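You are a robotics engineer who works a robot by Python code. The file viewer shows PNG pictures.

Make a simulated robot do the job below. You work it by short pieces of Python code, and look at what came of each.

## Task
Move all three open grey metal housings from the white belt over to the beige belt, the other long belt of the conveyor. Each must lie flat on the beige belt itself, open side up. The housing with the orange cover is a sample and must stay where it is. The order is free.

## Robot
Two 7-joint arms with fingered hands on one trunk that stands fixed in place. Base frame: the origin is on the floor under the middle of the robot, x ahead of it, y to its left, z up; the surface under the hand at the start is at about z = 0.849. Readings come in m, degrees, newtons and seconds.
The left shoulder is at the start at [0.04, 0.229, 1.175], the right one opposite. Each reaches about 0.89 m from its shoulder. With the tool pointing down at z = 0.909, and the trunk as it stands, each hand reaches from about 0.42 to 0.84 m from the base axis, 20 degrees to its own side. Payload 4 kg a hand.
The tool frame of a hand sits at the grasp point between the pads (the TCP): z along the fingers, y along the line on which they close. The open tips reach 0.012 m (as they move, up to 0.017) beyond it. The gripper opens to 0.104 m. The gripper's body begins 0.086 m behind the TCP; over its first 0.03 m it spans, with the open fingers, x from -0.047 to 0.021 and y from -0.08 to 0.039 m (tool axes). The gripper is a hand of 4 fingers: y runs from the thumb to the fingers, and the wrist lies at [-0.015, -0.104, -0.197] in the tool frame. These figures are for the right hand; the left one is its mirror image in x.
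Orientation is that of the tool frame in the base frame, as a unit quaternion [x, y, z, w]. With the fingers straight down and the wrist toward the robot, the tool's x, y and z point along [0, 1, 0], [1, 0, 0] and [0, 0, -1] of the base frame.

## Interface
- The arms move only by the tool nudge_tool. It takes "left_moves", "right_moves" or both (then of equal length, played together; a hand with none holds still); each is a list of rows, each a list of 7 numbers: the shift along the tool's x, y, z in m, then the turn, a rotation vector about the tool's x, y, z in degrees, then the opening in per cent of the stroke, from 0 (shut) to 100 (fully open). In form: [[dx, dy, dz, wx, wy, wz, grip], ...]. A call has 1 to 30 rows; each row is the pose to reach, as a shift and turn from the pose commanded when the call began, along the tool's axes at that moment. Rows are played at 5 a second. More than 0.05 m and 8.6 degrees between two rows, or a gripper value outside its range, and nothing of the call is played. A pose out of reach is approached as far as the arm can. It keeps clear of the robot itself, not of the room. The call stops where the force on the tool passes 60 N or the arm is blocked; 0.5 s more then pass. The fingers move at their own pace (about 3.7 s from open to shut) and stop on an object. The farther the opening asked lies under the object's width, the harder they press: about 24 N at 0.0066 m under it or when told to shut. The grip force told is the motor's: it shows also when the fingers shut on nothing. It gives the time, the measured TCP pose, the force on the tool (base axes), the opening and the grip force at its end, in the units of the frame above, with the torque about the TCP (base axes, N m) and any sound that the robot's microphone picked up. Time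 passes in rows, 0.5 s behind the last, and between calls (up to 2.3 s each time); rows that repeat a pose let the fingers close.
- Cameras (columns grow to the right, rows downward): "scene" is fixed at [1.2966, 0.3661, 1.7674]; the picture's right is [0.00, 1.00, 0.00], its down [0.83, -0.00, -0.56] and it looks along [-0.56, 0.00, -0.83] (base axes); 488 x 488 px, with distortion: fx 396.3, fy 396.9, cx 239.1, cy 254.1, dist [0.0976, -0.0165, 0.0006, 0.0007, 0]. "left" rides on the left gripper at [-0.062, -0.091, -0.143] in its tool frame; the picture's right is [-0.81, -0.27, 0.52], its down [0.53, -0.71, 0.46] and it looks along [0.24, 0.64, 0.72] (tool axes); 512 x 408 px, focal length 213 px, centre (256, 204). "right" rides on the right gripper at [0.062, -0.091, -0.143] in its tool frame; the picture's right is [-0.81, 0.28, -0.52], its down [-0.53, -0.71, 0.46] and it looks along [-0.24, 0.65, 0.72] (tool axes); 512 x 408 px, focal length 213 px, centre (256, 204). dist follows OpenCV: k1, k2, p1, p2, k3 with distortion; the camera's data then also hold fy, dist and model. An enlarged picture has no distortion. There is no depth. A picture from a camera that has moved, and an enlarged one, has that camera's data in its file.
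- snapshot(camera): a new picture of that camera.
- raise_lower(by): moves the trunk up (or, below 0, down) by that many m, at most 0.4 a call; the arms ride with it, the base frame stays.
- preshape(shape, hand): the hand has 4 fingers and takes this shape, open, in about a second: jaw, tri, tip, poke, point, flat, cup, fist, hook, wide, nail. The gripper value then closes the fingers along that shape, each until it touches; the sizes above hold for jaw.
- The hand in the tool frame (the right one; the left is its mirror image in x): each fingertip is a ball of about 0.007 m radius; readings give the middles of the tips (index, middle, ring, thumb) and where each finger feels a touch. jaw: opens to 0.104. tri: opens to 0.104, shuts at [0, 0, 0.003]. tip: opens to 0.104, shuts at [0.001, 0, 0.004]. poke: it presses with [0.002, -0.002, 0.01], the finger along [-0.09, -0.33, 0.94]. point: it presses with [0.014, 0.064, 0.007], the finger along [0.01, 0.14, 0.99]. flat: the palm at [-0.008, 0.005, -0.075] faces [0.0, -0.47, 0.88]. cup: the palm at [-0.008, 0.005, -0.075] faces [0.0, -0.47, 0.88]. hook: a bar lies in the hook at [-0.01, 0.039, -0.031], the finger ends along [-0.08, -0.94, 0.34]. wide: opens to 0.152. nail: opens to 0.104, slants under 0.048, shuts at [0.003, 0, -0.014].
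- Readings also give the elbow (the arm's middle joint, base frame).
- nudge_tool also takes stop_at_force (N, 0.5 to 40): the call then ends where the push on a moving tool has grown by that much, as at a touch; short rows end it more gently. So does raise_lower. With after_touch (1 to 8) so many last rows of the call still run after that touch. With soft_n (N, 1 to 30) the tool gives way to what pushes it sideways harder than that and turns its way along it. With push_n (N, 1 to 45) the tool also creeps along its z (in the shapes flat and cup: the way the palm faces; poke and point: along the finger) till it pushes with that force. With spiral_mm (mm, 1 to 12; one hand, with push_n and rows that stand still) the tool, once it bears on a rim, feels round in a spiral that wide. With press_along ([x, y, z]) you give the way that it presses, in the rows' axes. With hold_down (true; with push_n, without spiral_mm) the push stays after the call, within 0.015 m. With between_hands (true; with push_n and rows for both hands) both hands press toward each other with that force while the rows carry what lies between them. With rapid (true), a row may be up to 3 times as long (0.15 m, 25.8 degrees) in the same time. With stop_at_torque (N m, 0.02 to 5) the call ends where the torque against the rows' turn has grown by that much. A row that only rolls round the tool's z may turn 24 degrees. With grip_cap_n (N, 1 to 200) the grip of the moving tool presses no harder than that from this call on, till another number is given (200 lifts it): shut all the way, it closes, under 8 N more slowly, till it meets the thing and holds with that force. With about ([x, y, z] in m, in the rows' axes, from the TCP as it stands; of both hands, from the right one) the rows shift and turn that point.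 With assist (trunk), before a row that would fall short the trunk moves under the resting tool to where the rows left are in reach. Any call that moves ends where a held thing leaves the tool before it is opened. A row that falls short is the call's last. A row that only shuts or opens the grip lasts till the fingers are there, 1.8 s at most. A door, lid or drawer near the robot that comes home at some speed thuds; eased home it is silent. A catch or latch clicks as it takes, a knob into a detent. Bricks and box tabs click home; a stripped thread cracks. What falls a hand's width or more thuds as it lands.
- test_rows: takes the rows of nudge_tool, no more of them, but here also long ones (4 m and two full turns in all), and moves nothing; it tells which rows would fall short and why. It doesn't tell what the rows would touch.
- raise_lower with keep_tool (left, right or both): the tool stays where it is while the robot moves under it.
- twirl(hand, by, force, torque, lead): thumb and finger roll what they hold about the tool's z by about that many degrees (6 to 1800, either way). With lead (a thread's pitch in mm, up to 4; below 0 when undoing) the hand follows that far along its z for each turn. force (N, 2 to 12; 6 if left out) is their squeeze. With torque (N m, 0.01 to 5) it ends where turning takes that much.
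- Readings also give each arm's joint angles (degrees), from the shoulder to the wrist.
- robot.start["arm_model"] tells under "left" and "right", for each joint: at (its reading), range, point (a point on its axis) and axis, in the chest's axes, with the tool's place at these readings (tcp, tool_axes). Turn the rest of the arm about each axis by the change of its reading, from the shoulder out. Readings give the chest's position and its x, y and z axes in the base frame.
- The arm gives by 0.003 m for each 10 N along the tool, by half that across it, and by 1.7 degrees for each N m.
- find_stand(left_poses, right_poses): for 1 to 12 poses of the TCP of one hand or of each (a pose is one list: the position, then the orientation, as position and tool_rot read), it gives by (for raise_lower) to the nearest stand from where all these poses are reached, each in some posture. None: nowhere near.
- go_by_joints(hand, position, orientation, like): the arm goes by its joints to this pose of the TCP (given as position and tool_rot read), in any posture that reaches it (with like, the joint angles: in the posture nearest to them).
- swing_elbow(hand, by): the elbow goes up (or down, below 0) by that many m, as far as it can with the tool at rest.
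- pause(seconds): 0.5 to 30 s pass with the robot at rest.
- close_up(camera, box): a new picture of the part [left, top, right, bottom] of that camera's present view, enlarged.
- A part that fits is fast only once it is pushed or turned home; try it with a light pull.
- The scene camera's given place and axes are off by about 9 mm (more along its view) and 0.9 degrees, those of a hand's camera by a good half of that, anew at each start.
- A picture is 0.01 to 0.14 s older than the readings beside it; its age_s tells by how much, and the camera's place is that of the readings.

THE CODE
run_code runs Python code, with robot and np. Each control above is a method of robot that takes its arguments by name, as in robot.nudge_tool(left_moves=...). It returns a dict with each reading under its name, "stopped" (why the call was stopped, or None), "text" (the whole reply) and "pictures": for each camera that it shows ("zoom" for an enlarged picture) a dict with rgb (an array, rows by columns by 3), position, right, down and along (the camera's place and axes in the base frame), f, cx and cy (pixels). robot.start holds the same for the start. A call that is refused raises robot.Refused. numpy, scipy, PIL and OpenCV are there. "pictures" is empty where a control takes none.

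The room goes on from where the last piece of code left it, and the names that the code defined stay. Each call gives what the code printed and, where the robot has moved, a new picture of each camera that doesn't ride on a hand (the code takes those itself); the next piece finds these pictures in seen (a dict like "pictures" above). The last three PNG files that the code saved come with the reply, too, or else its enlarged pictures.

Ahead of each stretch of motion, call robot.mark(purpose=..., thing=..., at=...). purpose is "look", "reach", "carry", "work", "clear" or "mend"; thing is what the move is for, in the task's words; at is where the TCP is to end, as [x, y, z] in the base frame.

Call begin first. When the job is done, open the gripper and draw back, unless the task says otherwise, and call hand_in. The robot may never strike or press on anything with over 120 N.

Request:
begin()

```text
The code runs in /workdir/runs/start0.
clock: 0.0
left_position: [0.4109, 0.4739, 1.094]
left_tool_rot: [0.705, 0.709, 0.0, -0.002]
left_wrist_force: [0.0, -0.3, 0.1]
left_torque: [0.0, 0.02, -0.01]
left_width: 0.1036
left_finger_force: 0.0
left_shape: jaw
left_fingertips: [[-0.0058, 0.0582, 0.0027], [0.0113, 0.0584, 0.0033], [0.0283, 0.0598, 0.0006], [-0.0007, -0.06, 0.0019]]
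left_joint angles: [-3.4, 73.2, 40.3, 120.9, 77.8, -94.8, 19.6]
left_elbow: [0.0589, 0.566, 1.0901]
right_position: [0.6419, 0.0199, 1.039]
right_tool_rot: [0.708, 0.707, 0.0, 0.0]
right_wrist_force: [0.2, 0.0, 0.4]
right_torque: [0.0, 0.01, -0.01]
right_width: 0.1038
right_finger_force: 0.0
right_shape: jaw
right_fingertips: [[0.0061, 0.0579, 0.0039], [-0.0114, 0.0593, 0.0041], [-0.0282, 0.059, 0.0003], [0.0005, -0.0589, 0.0019]]
right_joint angles: [90.1, 12.6, -78.7, 82.0, -126.5, 86.6, -113.3]
right_elbow: [0.3831, -0.2755, 1.1815]
trunk travel left (down, up): [-0.381, 0.126]
chest position: [0.016, -0.0, 1.1746]
chest axes: [[0.9999, 0.0002, -0.0135], [-0.0002, 1.0, 0.0], [0.0135, 0.0, 0.9999]]
at 0 s; pictures: scene
```

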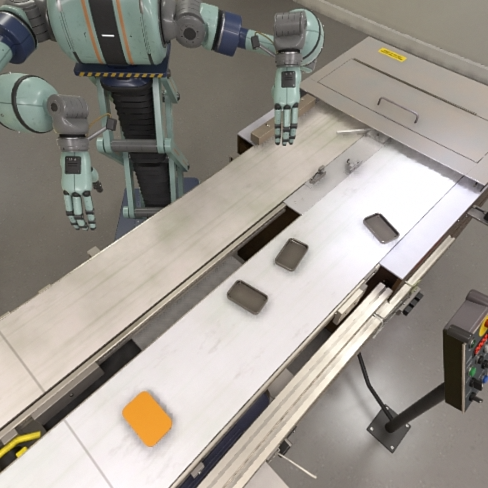

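```python
from PIL import Image
import cv2, json
print(robot.start.keys())
for k,v in robot.start.items():
    if k not in('pictures','text'): print(k, v)
p=robot.start['pictures']['scene']
print({k:v for k,v in p.items() if k!='rgb'})
Image.fromarray(p['rgb']).resize((1464,1464),Image.LANCZOS).save('s0.png')
z=robot.close_up(camera='scene',box=[210,220,330,340])
print({k:v for k,v in z['pictures']['zoom'].items() if k!='rgb'}, z['pictures']['zoom']['rgb'].shape)
Image.fromarray(z['pictures']['zoom']['rgb']).save('z0.png')
```

```text
dict_keys(['stopped', 'text', 'clock', 'left_position', 'left_tool_rot', 'left_wrist_force', 'left_torque', 'left_width', 'left_finger_force', 'left_shape', 'left_fingertips', 'left_joint angles', 'left_elbow', 'right_position', 'right_tool_rot', 'right_wrist_force', 'right_torque', 'right_width', 'right_finger_force', 'right_shape', 'right_fingertips', 'right_joint angles', 'right_elbow', 'trunk travel left (down, up)', 'chest position', 'chest axes', 'pictures', 'arm_model'])
stopped None
clock 0.0
left_position [0.4109, 0.4739, 1.094]
left_tool_rot [0.705, 0.709, 0.0, -0.002]
left_wrist_force [0.0, -0.3, 0.1]
left_torque [0.0, 0.02, -0.01]
left_width 0.1036
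left_finger_force 0.0
left_shape jaw
left_fingertips [[-0.0058, 0.0582, 0.0027], [0.0113, 0.0584, 0.0033], [0.0283, 0.0598, 0.0006], [-0.0007, -0.06, 0.0019]]
left_joint angles [-3.4, 73.2, 40.3, 120.9, 77.8, -94.8, 19.6]
left_elbow [0.0589, 0.566, 1.0901]
right_position [0.6419, 0.0199, 1.039]
right_tool_rot [0.708, 0.707, 0.0, 0.0]
right_wrist_force [0.2, 0.0, 0.4]
right_torque [0.0, 0.01, -0.01]
right_width 0.1038
right_finger_force 0.0
right_shape jaw
right_fingertips [[0.0061, 0.0579, 0.0039], [-0.0114, 0.0593, 0.0041], [-0.0282, 0.059, 0.0003], [0.0005, -0.0589, 0.0019]]
right_joint angles [90.1, 12.6, -78.7, 82.0, -126.5, 86.6, -113.3]
right_elbow [0.3831, -0.2755, 1.1815]
trunk travel left (down, up) [-0.381, 0.126]
chest position [0.016, -0.0, 1.1746]
chest axes [[0.9999, 0.0002, -0.0135], [-0.0002, 1.0, 0.0], [0.0135, 0.0, 0.9999]]
arm_model {'left': {'at': [-3.43, 73.17, 40.3, 120.93, 77.85, -94.78, 19.59], 'range': [[-66.0, 170.0], [-23.0, 147.0], [-147.0, 147.0], [2.0, 144.0], [-164.0, 164.0], [-115.0, 115.0], [-172.0, 172.0]], 'point': [[0.0241, 0.1579, 0.0007], [0.0241, 0.2288, 0.0007], [0.0227, 0.3278, -0.0292], [0.0435, 0.5643, -0.0812], [0.1247, 0.5588, -0.0141], [0.2716, 0.4877, 0.125], [0.3059, 0.488, 0.082]], 'axis': [[0.0, -1.0, 0.0], [0.9989, 0.0, -0.0464], [0.0134, -0.9572, 0.2893], [0.6123, -0.2208, -0.7592], [-0.685, 0.3313, -0.6488], [-0.2571, -0.9432, -0.2102], [-0.6222, -0.0049, 0.7829]], 'slides': [False, False, False, False, False, False, False], 'tcp': [0.3812, 0.4737, -0.0695], 'tool_axes': [[-0.0058, 1.0, 0.0017], [0.9997, 0.0057, 0.0257], [0.0257, 0.0019, -0.9997]]}, 'right': {'at': [90.13, 12.59, -78.71, 81.98, -126.53, 86.63, -113.26], 'range': [[-66.0, 170.0], [-23.0, 147.0], [-147.0, 147.0], [2.0, 144.0], [-164.0, 164.0], [-115.0, 115.0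], [-172.0, 172.0]], 'point': [[0.0241, -0.158, 0.0007], [0.0241, -0.229, 0.0007], [0.125, -0.2515, 0.0023], [0.3667, -0.2749, 0.012], [0.43, -0.1929, 0.0318], [0.5039, 0.0039, 0.0745], [0.5382, 0.0038, 0.0316]], 'axis': [[0.0, -1.0, 0.0], [0.0157, 0.0, -0.9999], [0.9758, -0.2179, 0.0153], [-0.0581, -0.1912, 0.9798], [0.3446, 0.9173, 0.1994], [-0.7183, 0.3944, -0.5731], [0.6236, -0.0002, -0.7818]], 'slides': [False, False, False, False, False, False, False], 'tcp': [0.6138, 0.0188, -0.1198], 'tool_axes': [[-0.0002, 1.0, -0.0004], [0.9996, 0.0002, 0.0275], [0.0275, -0.0004, -0.9996]]}}
{'position': array([1.2966, 0.3661, 1.7674]), 'right': array([0.0037, 1.    , 0.    ]), 'down': array([ 0.8315, -0.0031, -0.5556]), 'along': array([-0.5556,  0.002 , -0.8315]), 'f': 396.3, 'cx': 239.1, 'cy': 254.1, 'fy': 396.9, 'dist': array([ 0.0976, -0.0165,  0.0006,  0.0007,  0.    ]), 'model': 'radial', 'age_s': 0.056}
{'position': array([1.2966, 0.3661, 1.7674]), 'right': array([0.0037, 1.    , 0.    ]), 'down': array([ 0.8315, -0.0031, -0.5556]), 'along': array([-0.5556,  0.002 , -0.8315]), 'f': 1619.1, 'cx': 118.7, 'cy': 139.1, 'age_s': 0.056} (488, 488, 3)
at 0 s; pictures: s0.png, z0.png
```

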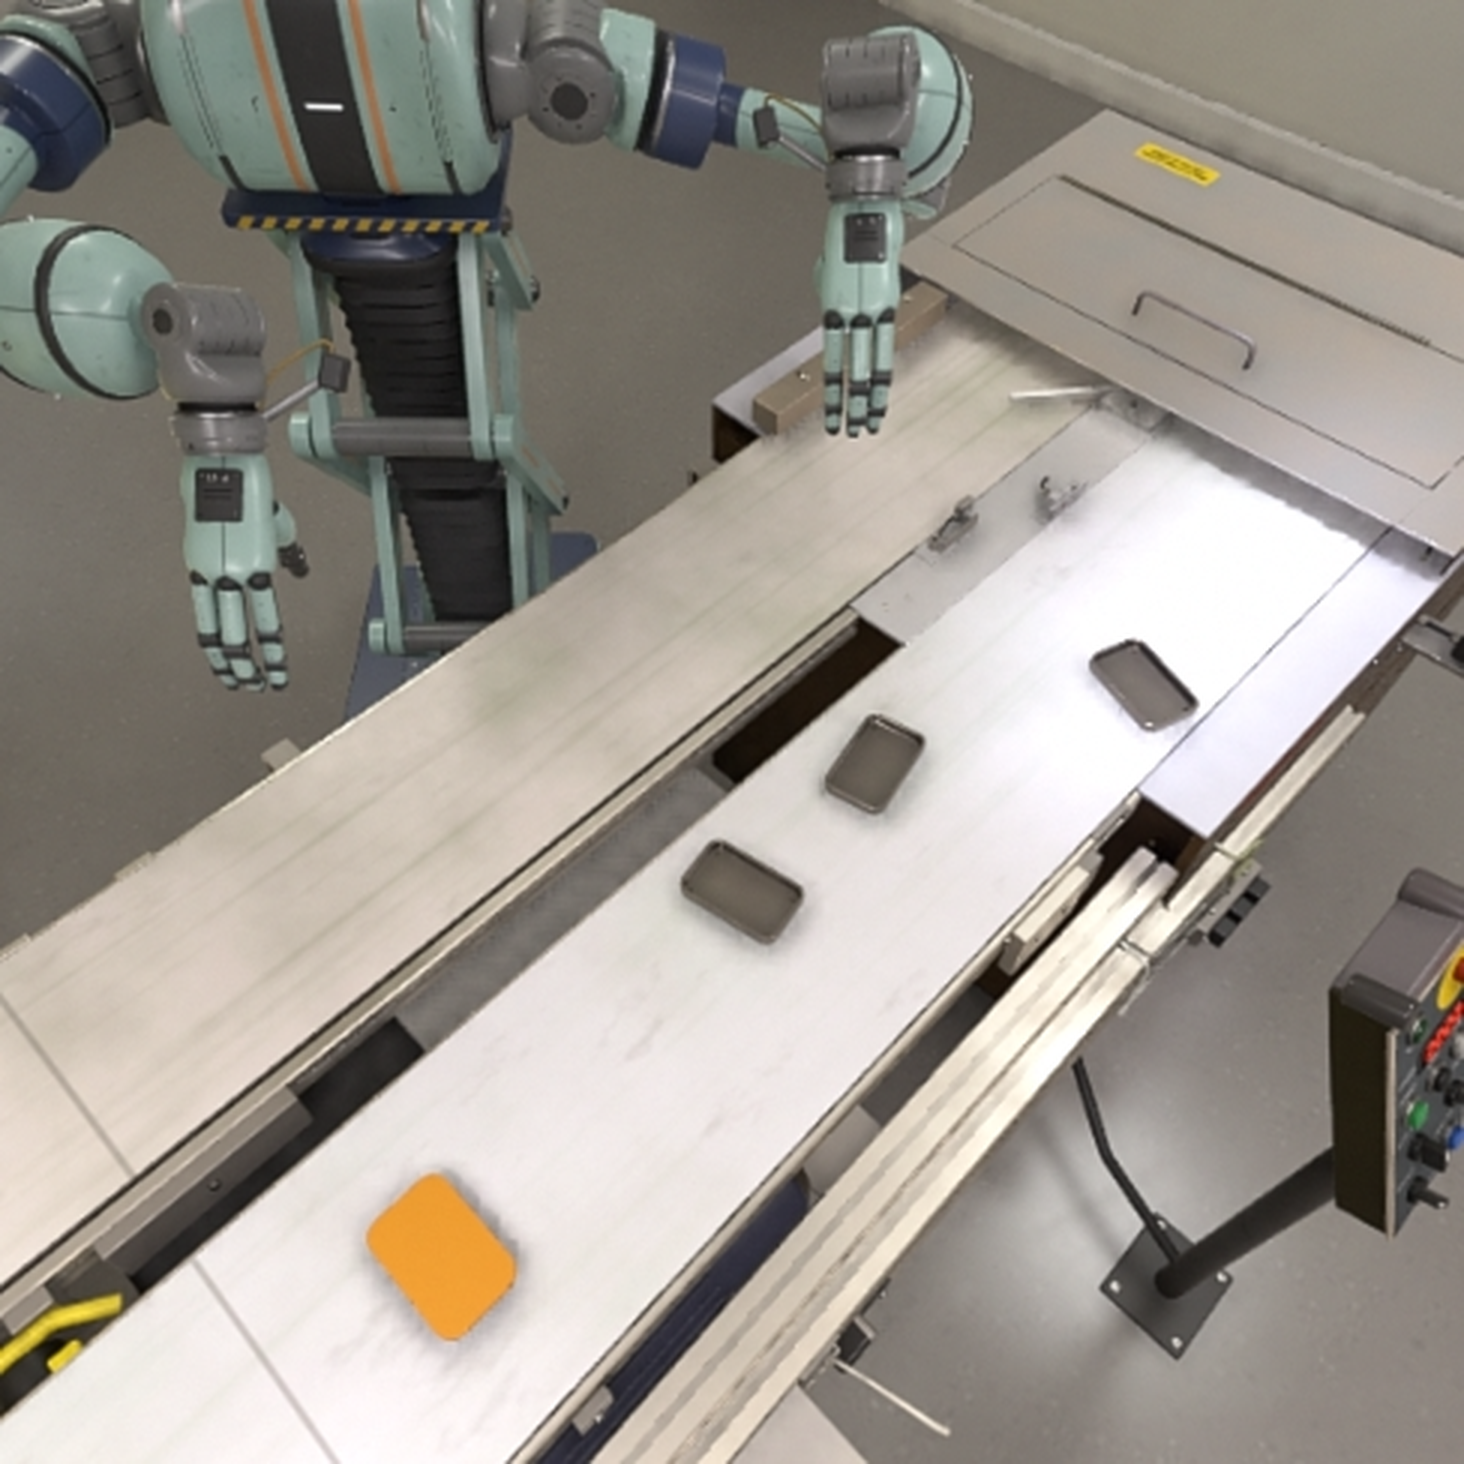

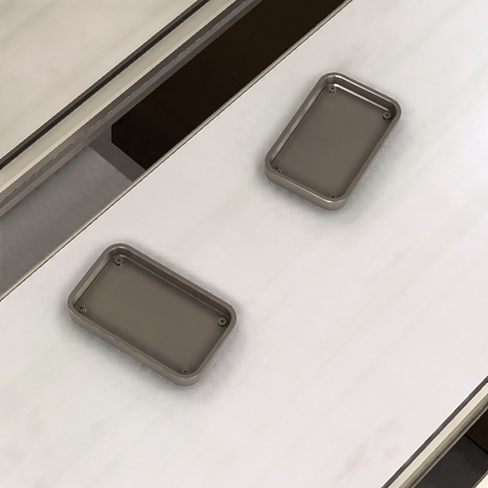

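```python
Z={}
for n,(cx,cy) in dict(A=(247,297),B=(291,254),C=(381,228)).items():
    z=robot.close_up(camera='scene',box=[cx-35,cy-35,cx+35,cy+35])
    Z[n]=z['pictures']['zoom']
im=np.hstack([Z[n]['rgb'] for n in 'ABC'])
Image.fromarray(im).save('z1.png')
L0=robot.snapshot(camera='left')['pictures']['left']
R0=robot.snapshot(camera='right')['pictures']['right']
print({k:v for k,v in L0.items() if k!='rgb'})
print({k:v for k,v in R0.items() if k!='rgb'})
Image.fromarray(L0['rgb']).resize((1024,816),Image.LANCZOS).save('l0.png')
Image.fromarray(R0['rgb']).resize((1024,816),Image.LANCZOS).save('r0.png')
```

```text
{'position': array([0.3216, 0.4105, 1.2379]), 'right': array([-0.2702, -0.8115, -0.5182]), 'down': array([-0.7168,  0.5288, -0.4545]), 'along': array([ 0.6428,  0.2486, -0.7246]), 'f': 212.8, 'cx': 256.0, 'cy': 204.0, 'age_s': 0.04}
{'position': array([0.5509, 0.0814, 1.182 ]), 'right': array([ 0.275 , -0.8108,  0.5167]), 'down': array([-0.7134, -0.5324, -0.4557]), 'along': array([ 0.6447, -0.2433, -0.7247]), 'f': 212.8, 'cx': 256.0, 'cy': 204.0, 'age_s': 0.049}
at 0 s; pictures: z1.png, l0.png, r0.png
```

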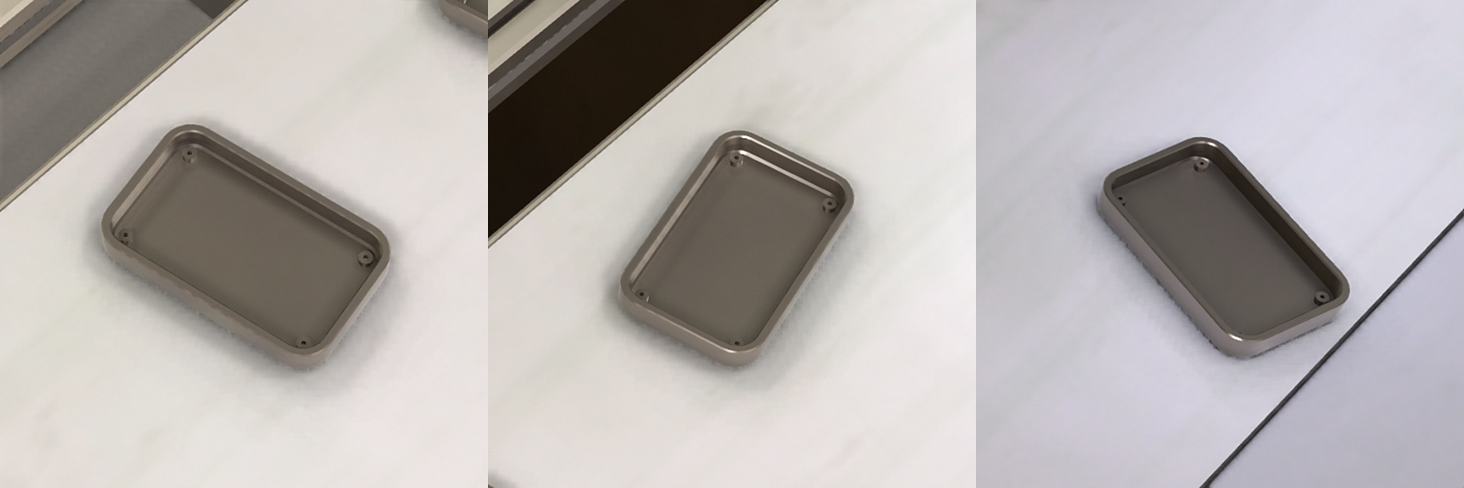

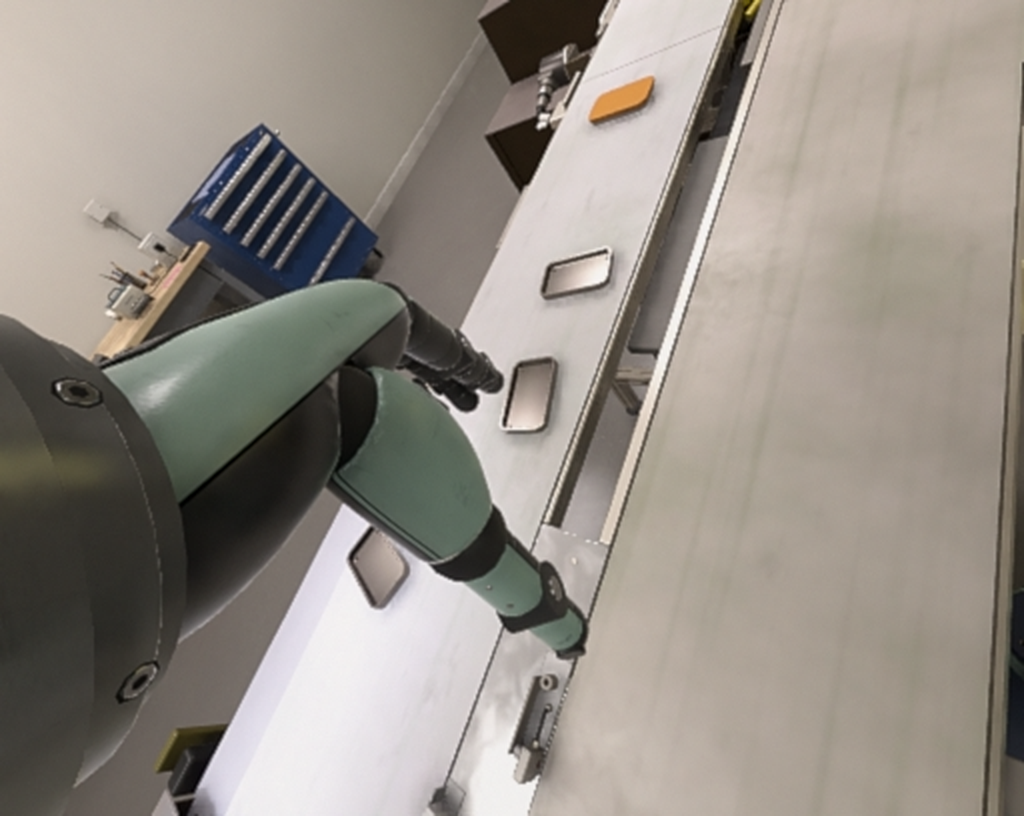

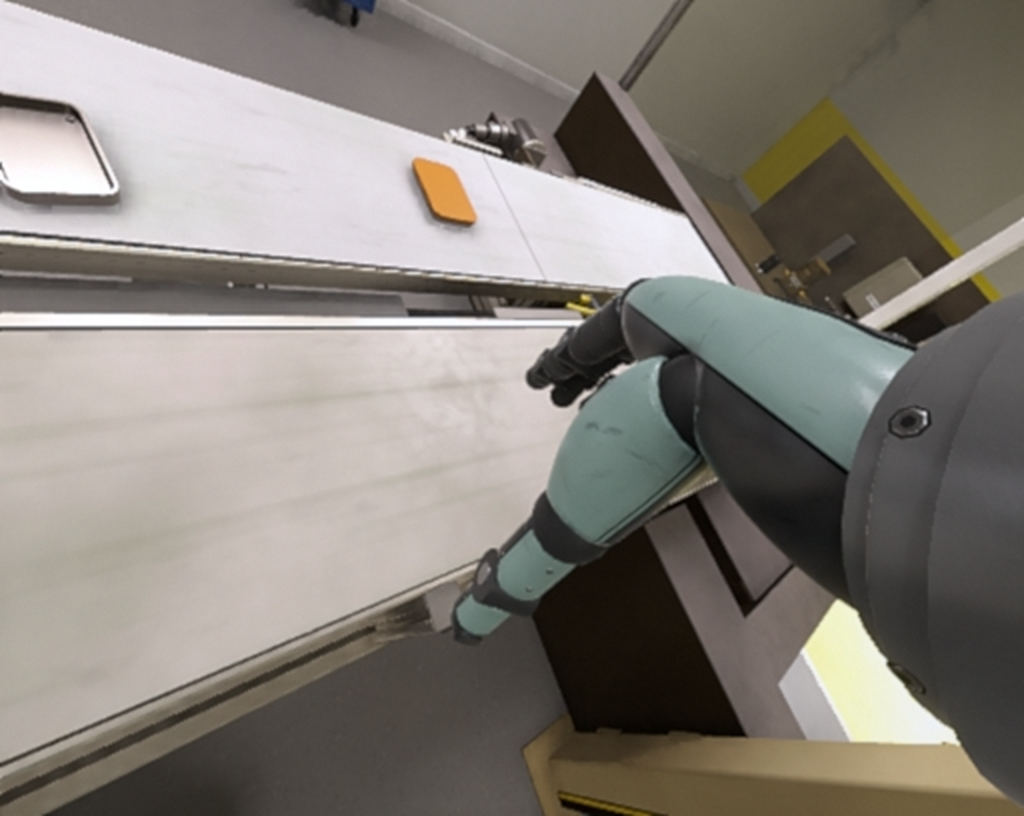

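```python
ZL={}
for n,(cx,cy) in dict(A=(288,136),B=(264,197),C=(189,282)).items():
    z=robot.close_up(camera='left',box=[cx-40,cy-32,cx+40,cy+32])
    ZL[n]=z['pictures']['zoom']
    print({k:v for k,v in ZL[n].items() if k!='rgb'},ZL[n]['rgb'].shape)
Image.fromarray(np.hstack([ZL[n]['rgb'] for n in 'ABC'])).save('z2.png')
def ray(p,u,v):
    if 'dist' in p:
        K=np.array([[p['f'],0,p['cx']],[0,p['fy'],p['cy']],[0,0,1]])
        x,y=cv2.undistortPoints(np.array([[[u,v]]],float),K,np.array(p['dist']))[0,0]
    else:
        x=(u-p['cx'])/p['f'];y=(v-p['cy'])/p['f']
    d=np.array(p['right'])*x+np.array(p['down'])*y+np.array(p['along'])
    return np.array(p['position']),d/np.linalg.norm(d)
def onz(p,u,v,z):
    o,d=ray(p,u,v); return o+d*(z-o[2])/d[2]
def proj(p,X):
    X=np.atleast_2d(X)-np.array(p['position'])
    c=np.stack([X@p['right'],X@p['down'],X@p['along']],1)
    if 'dist' in p:
        K=np.array([[p['f'],0,p['cx']],[0,p['fy'],p['cy']],[0,0,1]])
        return cv2.projectPoints(c,np.zeros(3),np.zeros(3),K,np.array(p['dist']))[0][:,0]
    return np.stack([p['cx']+p['f']*c[:,0]/c[:,2],p['cy']+p['f']*c[:,1]/c[:,2]],1)
def tri(*obs):
    A=np.zeros((3,3));b=np.zeros(3);rs=[]
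    for p,u,v in obs:
        o,d=ray(p,u,v);M=np.eye(3)-np.outer(d,d);A+=M;b+=M@o;rs.append((o,M))
    X=np.linalg.solve(A,b)
    return X,[np.linalg.norm(M@(X-o)) for o,M in rs]
S0=robot.start['pictures']['scene']
print(tri((Z['A'],246,240),(L0,288,136)))
print(tri((Z['B'],250,242),(L0,264,197)))
print(tri((Z['C'],250,238),(L0,189,282)))
print(tri((S0,147,419),(L0,311,49.5),(R0,222,95)))
```

```text
{'position': array([0.3216, 0.4105, 1.2379]), 'right': array([-0.2702, -0.8115, -0.5182]), 'down': array([-0.7168,  0.5288, -0.4545]), 'along': array([ 0.6428,  0.2486, -0.7246]), 'f': 1356.4, 'cx': 52.0, 'cy': 637.5, 'age_s': 0.04} (408, 512, 3)
{'position': array([0.3216, 0.4105, 1.2379]), 'right': array([-0.2702, -0.8115, -0.5182]), 'down': array([-0.7168,  0.5288, -0.4545]), 'along': array([ 0.6428,  0.2486, -0.7246]), 'f': 1356.4, 'cx': 205.0, 'cy': 248.6, 'age_s': 0.04} (408, 512, 3)
{'position': array([0.3216, 0.4105, 1.2379]), 'right': array([-0.2702, -0.8115, -0.5182]), 'down': array([-0.7168,  0.5288, -0.4545]), 'along': array([ 0.6428,  0.2486, -0.7246]), 'f': 1356.4, 'cx': 683.1, 'cy': -293.2, 'age_s': 0.04} (408, 512, 3)
(array([0.81436081, 0.38723967, 0.84832024]), [np.float64(0.001877074438305626), np.float64(0.0018770744383057624)])
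(array([0.67744853, 0.51766121, 0.84230222]), [np.float64(0.0016748434099392074), np.float64(0.0016748434099394388)])
(array([0.57776791, 0.78940365, 0.83636891]), [np.float64(0.004570080777253717), np.float64(0.004570080777253404)])
(array([1.10619048, 0.16850878, 0.8556589 ]), [np.float64(0.002892349816052425), np.float64(0.006347603059455511), np.float64(0.004948938143384119)])
at 0 s; pictures: z2.png
```

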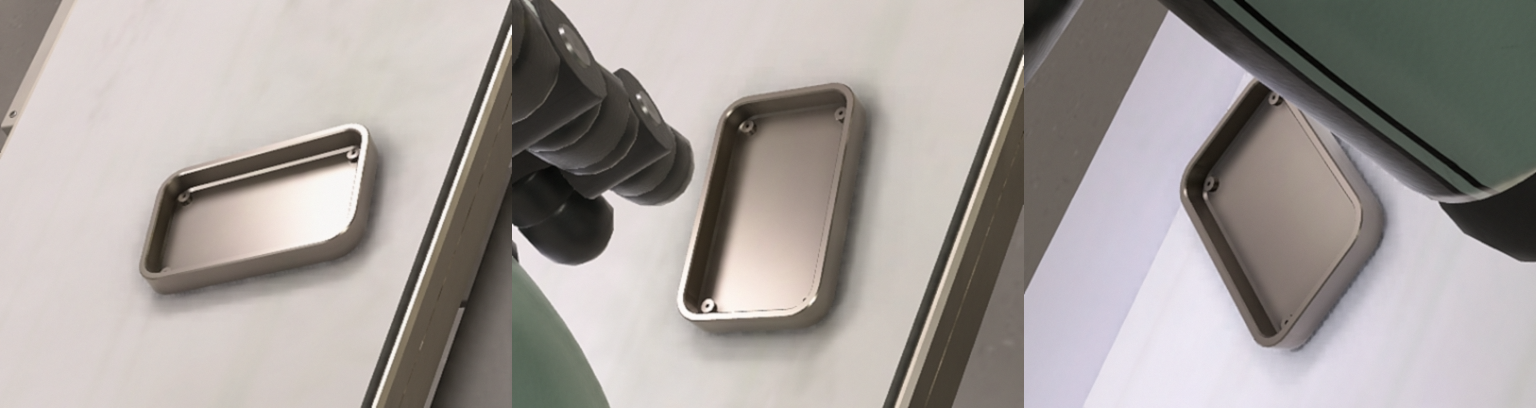

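```python
def big(p,s=2): 
    return cv2.resize(p['rgb'],None,fx=s,fy=s,interpolation=cv2.INTER_CUBIC)
for n in 'ABC':
    a=big(Z[n]);b=big(ZL[n])
    im=np.zeros((976,976+1024,3),np.uint8);im[:,:976]=a;im[:816,976:]=b
    Image.fromarray(im).save(f'pair{n}.png')
```

```text
at 0 s; pictures: pairA.png, pairB.png, pairC.png
```

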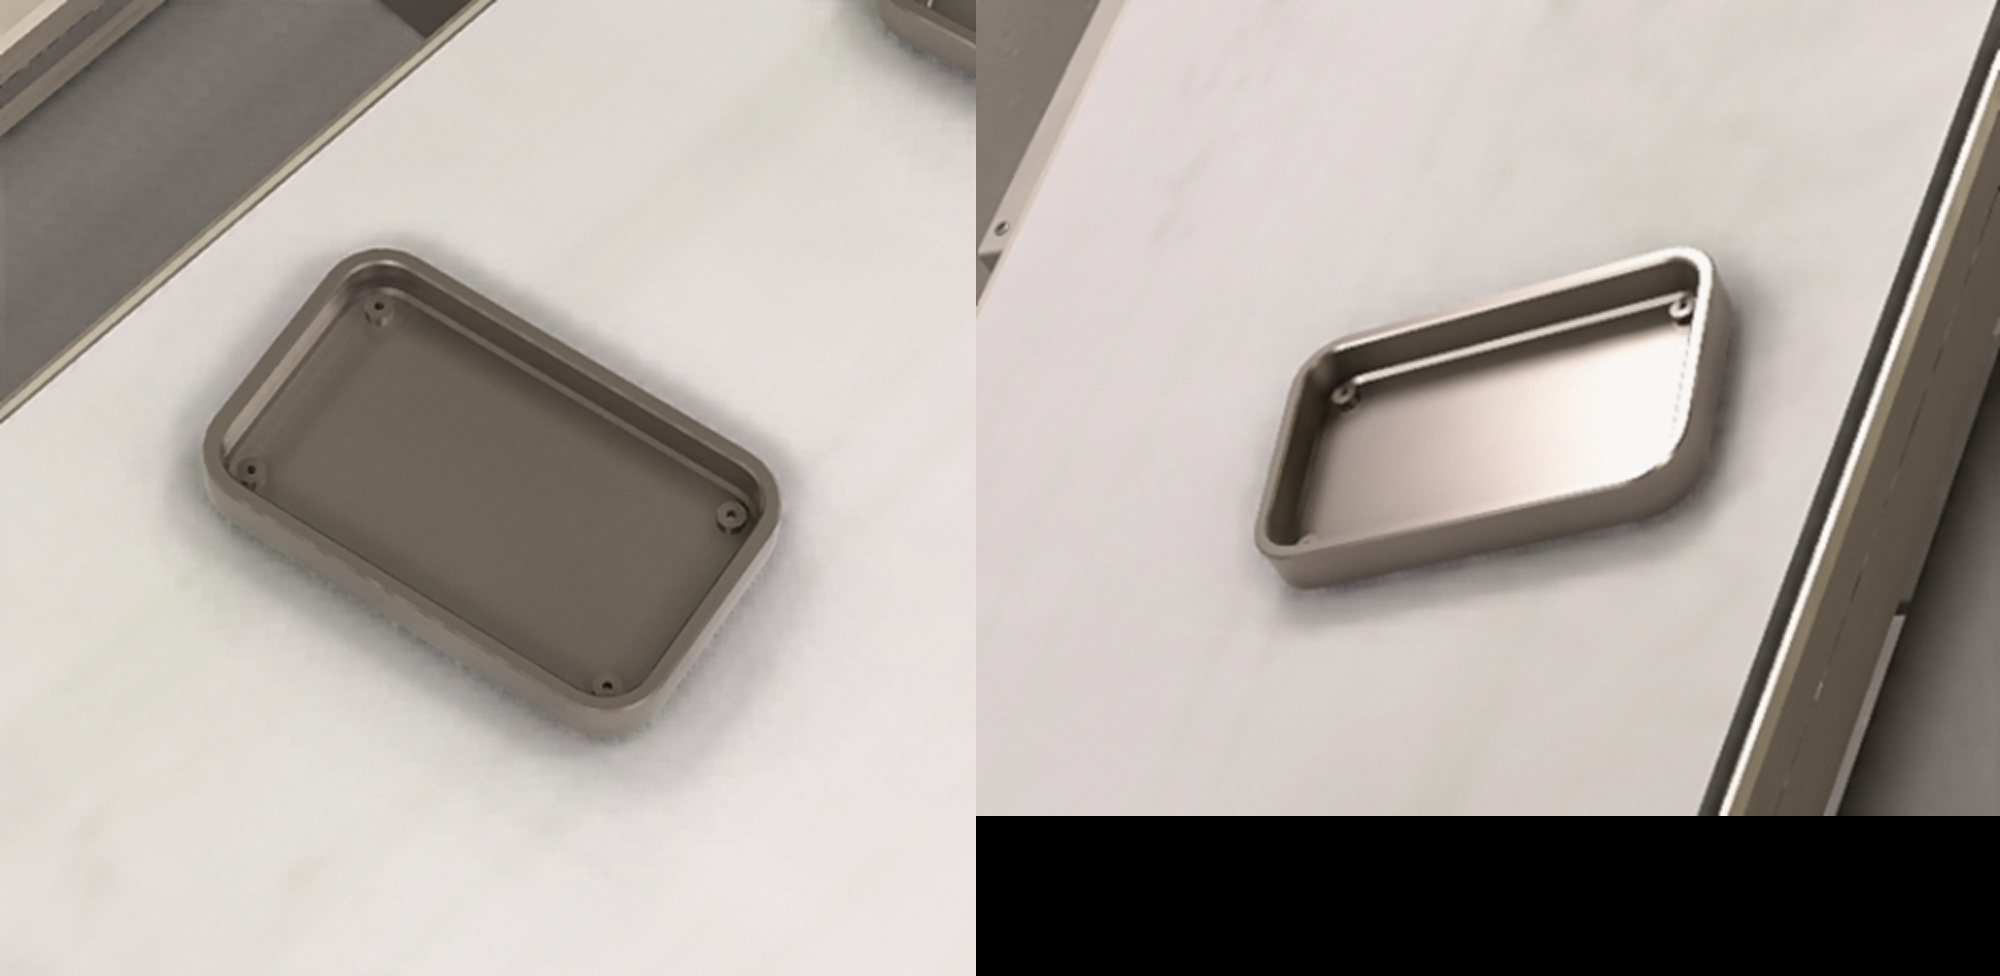

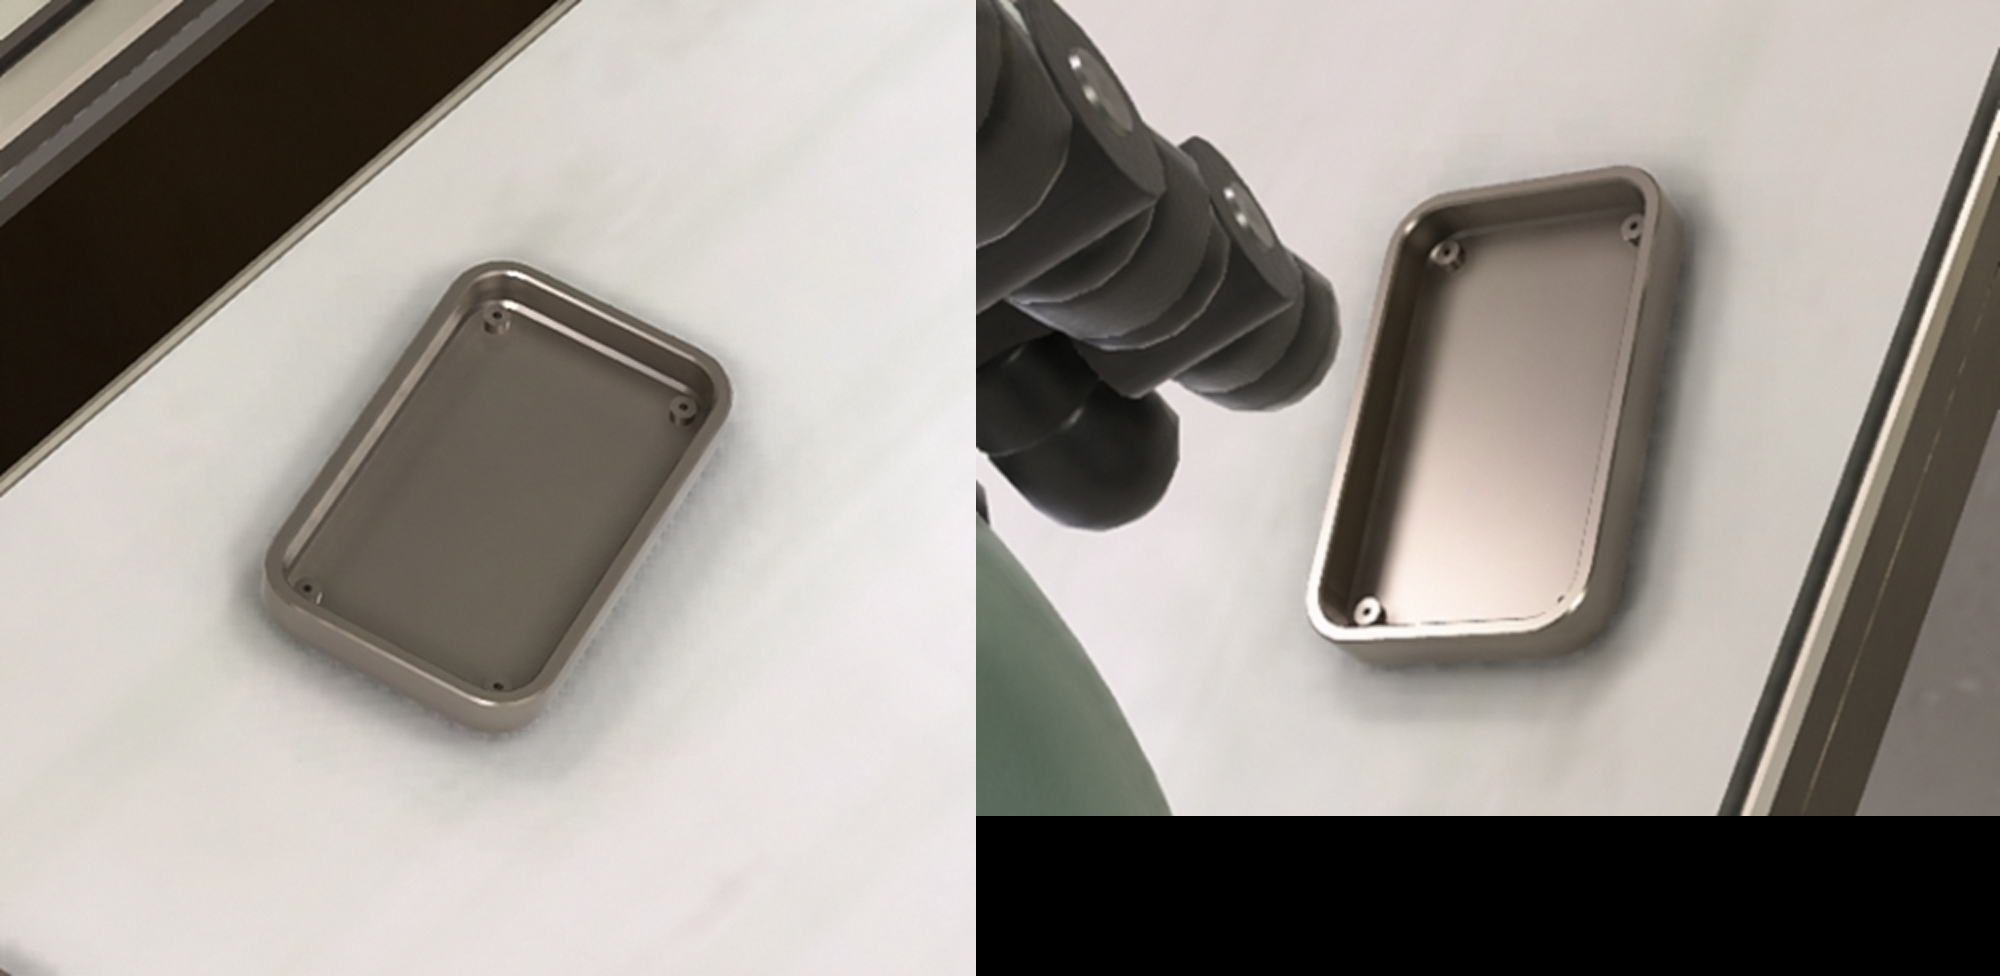

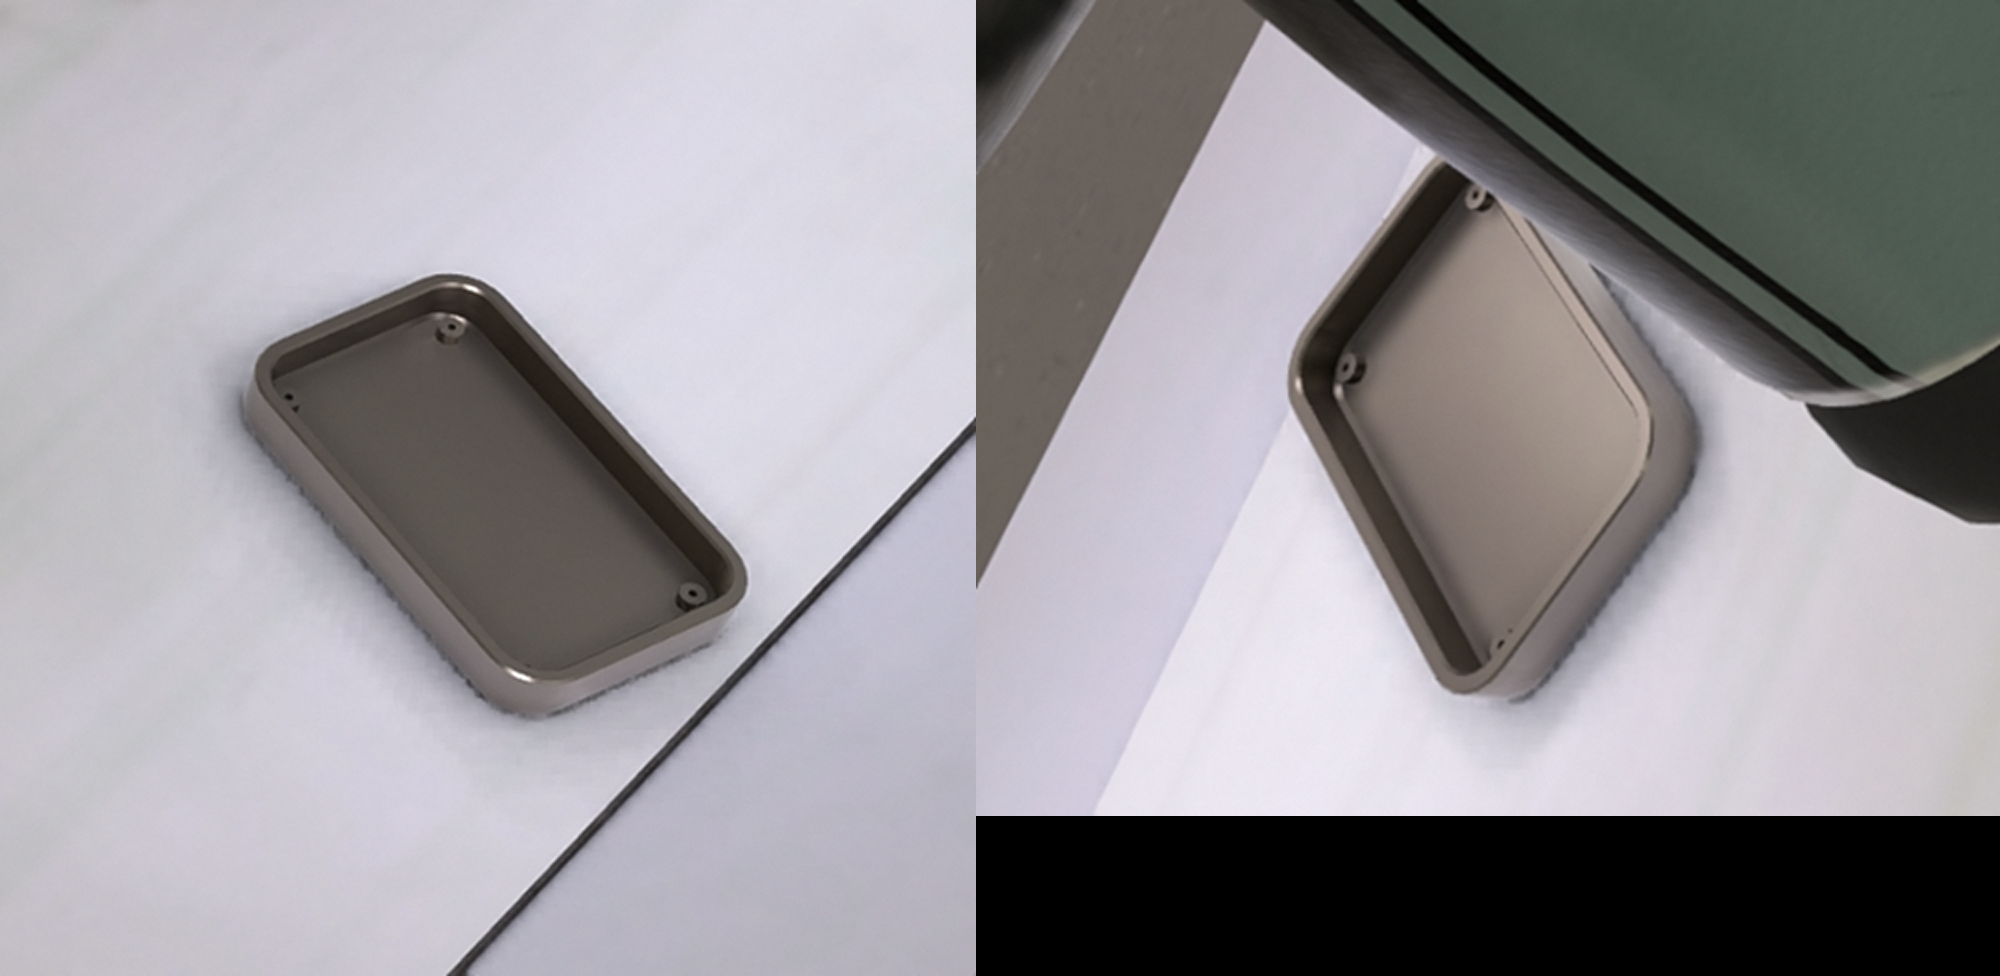

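```python
ZR={}
ZR['A']=robot.close_up(camera='right',box=[0,40,85,108])['pictures']['zoom']
ZF={}
ZF['L']=robot.close_up(camera='scene',box=[252,95,322,165])['pictures']['zoom']
ZF['R']=robot.close_up(camera='scene',box=[50,170,120,240])['pictures']['zoom']
from scipy.spatial.transform import Rotation as Rot
def tips(r,h):
    return np.array(r[h+'_position'])+Rot.from_quat(r[h+'_tool_rot']).apply(np.array(r[h+'_fingertips']))
ims=[]
for k,h in (('L','left'),('R','right')):
    im=big(ZF[k]).copy()
    for X in tips(robot.start,h):
        uv=proj(ZF[k],X)[0]; d=(X-ZF[k]['position'])@ZF[k]['along']
        cv2.circle(im,(int(uv[0]*2),int(uv[1]*2)),int(2*0.007*ZF[k]['f']/d),(255,0,0),1)
        print(k,uv*2)
    ims.append(im)
Image.fromarray(np.hstack(ims)).save('f.png')
Image.fromarray(big(ZR['A'])).save('ra.png')
im=big(L0).copy()
for X in tips(robot.start,'left'):
    uv=proj(L0,X)[0]; d=(X-L0['position'])@L0['along']
    cv2.circle(im,(int(uv[0]*2),int(uv[1]*2)),int(2*0.007*L0['f']/d),(255,0,0),1)
Image.fromarray(im).save('l1.png')
```

```text
L [362.4290879  504.77101964]
L [455.26180539 507.33808555]
L [549.91039801 499.72104352]
L [350.67462913  99.52628278]
R [589.67980772 646.00415951]
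R [484.02182442 653.4510327 ]
R [376.65999907 637.859612  ]
R [685.48306063 131.02338282]
at 0 s; pictures: f.png, ra.png, l1.png
```

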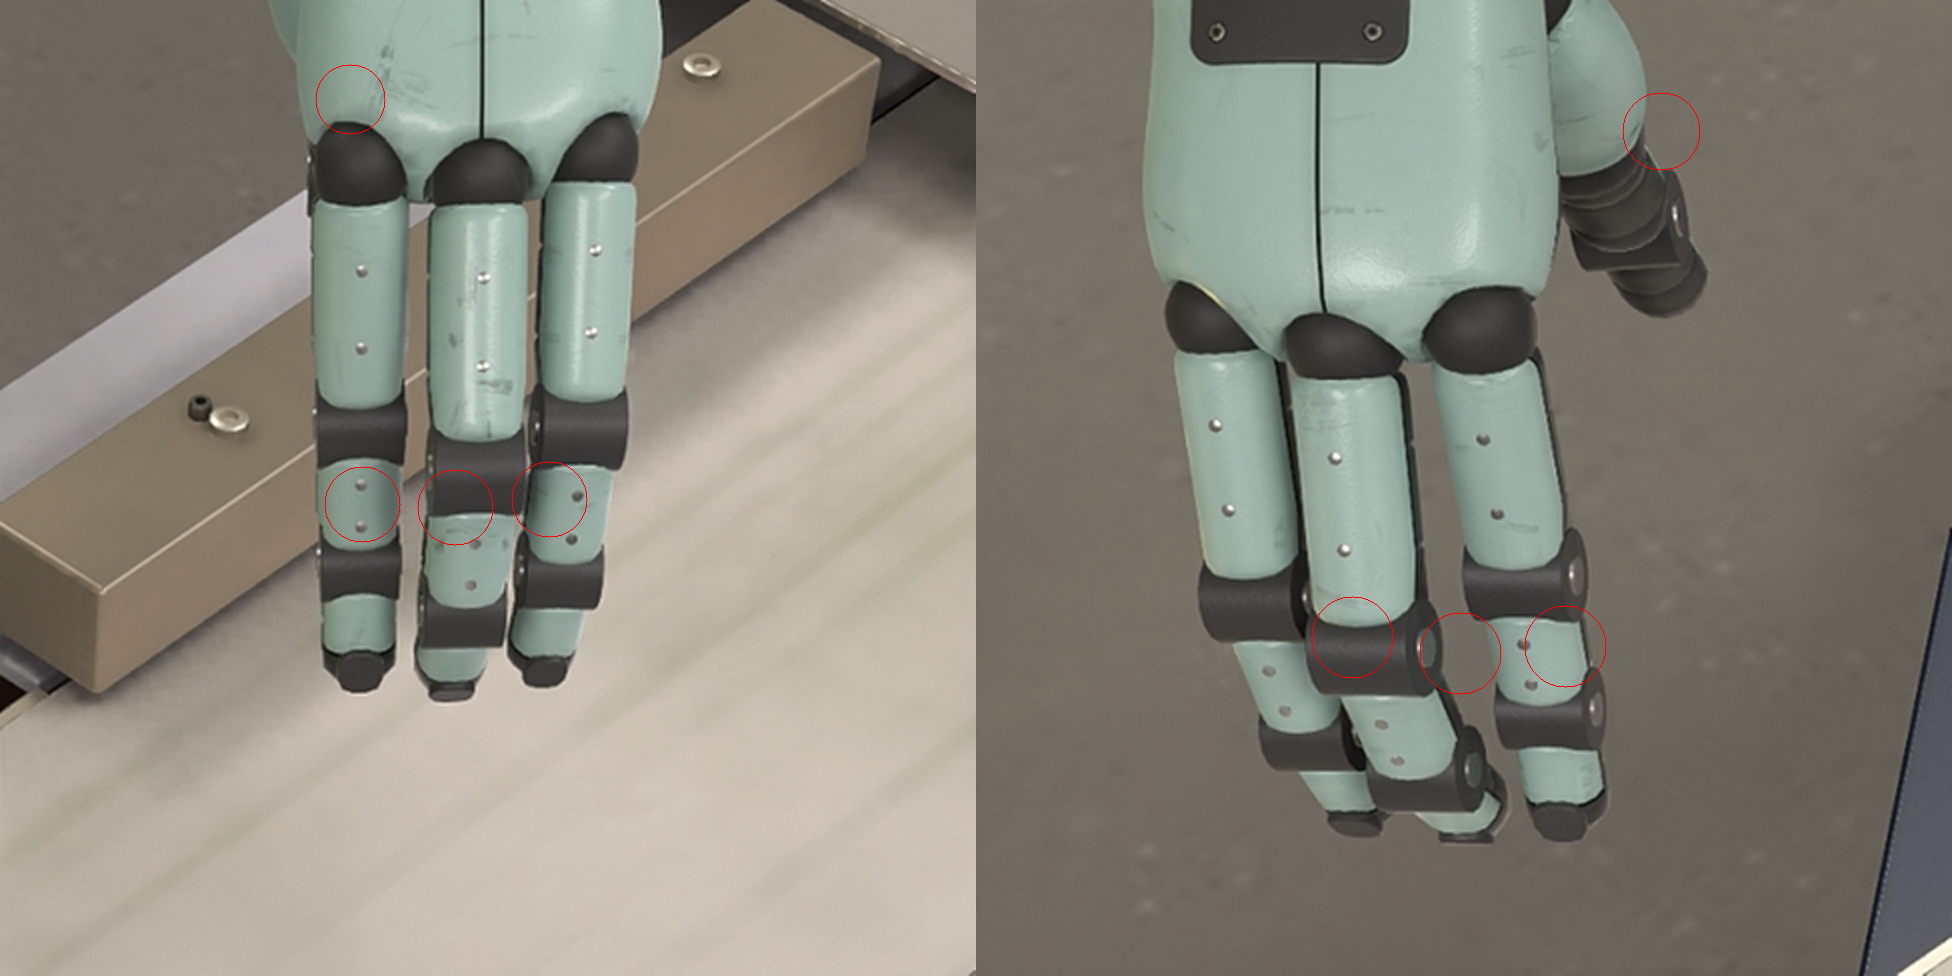

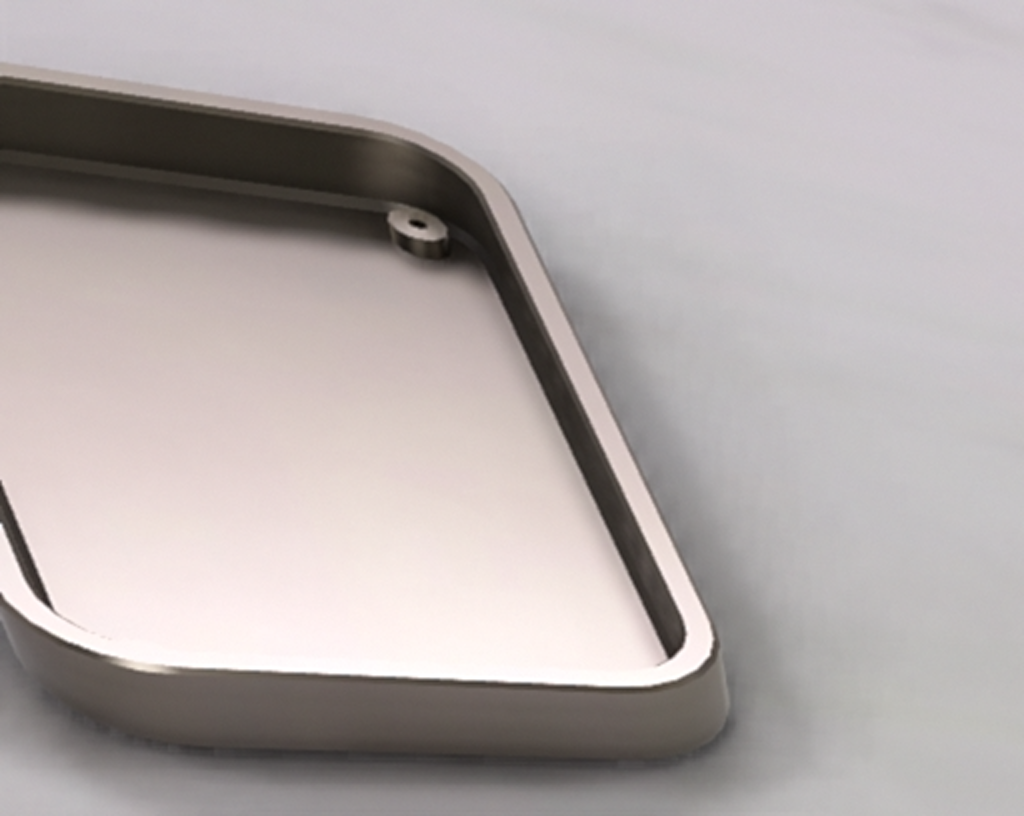

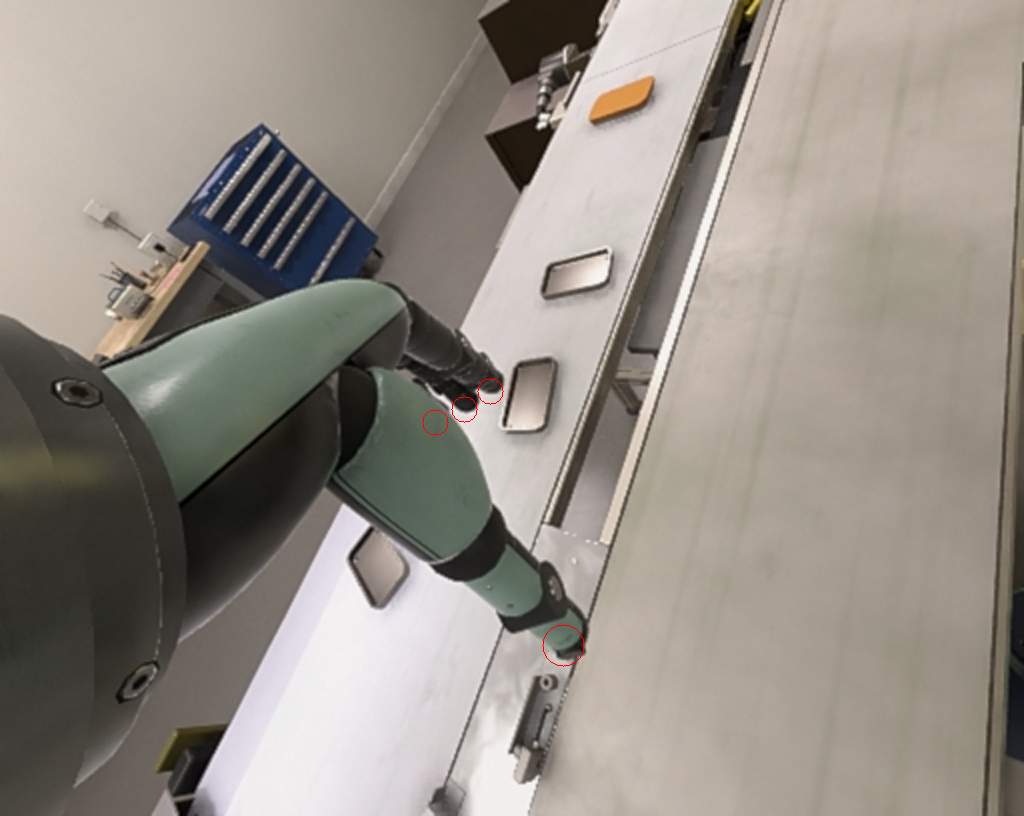

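```python
ZT={}
ZT['Lf']=robot.close_up(camera='left',box=[195,160,280,228])['pictures']['zoom']
ZT['Lt']=robot.close_up(camera='left',box=[240,285,325,353])['pictures']['zoom']
ZT['Rf']=robot.close_up(camera='right',box=[235,160,320,228])['pictures']['zoom']
ZT['Rt']=robot.close_up(camera='right',box=[190,275,275,343])['pictures']['zoom']
ims=[]
for k in ZT:
    h='left' if k[0]=='L' else 'right'
    im=big(ZT[k]).copy()
    im=(255*(im/255.)**0.7).astype(np.uint8)
    for X in tips(robot.start,h):
        uv=proj(ZT[k],X)[0]; d=(X-ZT[k]['position'])@ZT[k]['along']
        cv2.circle(im,(int(uv[0]*2),int(uv[1]*2)),int(2*0.007*ZT[k]['f']/d),(255,0,0),1)
        print(k,uv*2,2*0.007*ZT[k]['f']/d)
    ims.append(im)
Image.fromarray(np.hstack(ims[:2])).save('fl.png')
Image.fromarray(np.hstack(ims[2:])).save('fr.png')
ZS=robot.close_up(camera='scene',box=[275,145,355,225])['pictures']['zoom']
ZLb=robot.close_up(camera='left',box=[200,255,375,395])['pictures']['zoom']
a=big(ZS);b=big(ZLb)
im=np.zeros((976,976+1024,3),np.uint8);im[:,:976]=a;im[:816,976:]=b
Image.fromarray(im).save(f'pairS.png')
```

```text
Lf [605.91488872 428.56472468] 82.90039911437232
Lf [450.8099173  537.56906055] 81.12540239554147
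Lf [276.73594339 615.18318951] 80.00659271691067
Lf [1043.24487062 1954.9337383 ] 127.78461954547488
Lt [   65.91488872 -1071.43527532] 82.90039911437232
Lt [ -89.1900827  -962.43093945] 81.12540239554147
Lt [-263.26405661 -884.81681049] 80.00659271691067
Lt [503.24487062 454.9337383 ] 127.78461954547488
Rf [372.59650497 412.72326561] 82.75848767037645
Rf [536.69190005 512.73913329] 80.77982481656925
Rf [713.17543021 598.27833997] 80.37124365987408
Rf [ -48.52793426 1900.8882163 ] 127.18266642816711
Rt [ 912.59650497 -967.27673439] 82.75848767037645
Rt [1076.69190005 -867.26086671] 80.77982481656925
Rt [1253.17543021 -781.72166003] 80.37124365987408
Rt [491.47206574 520.8882163 ] 127.18266642816711
at 0 s; pictures: pairS.png
```

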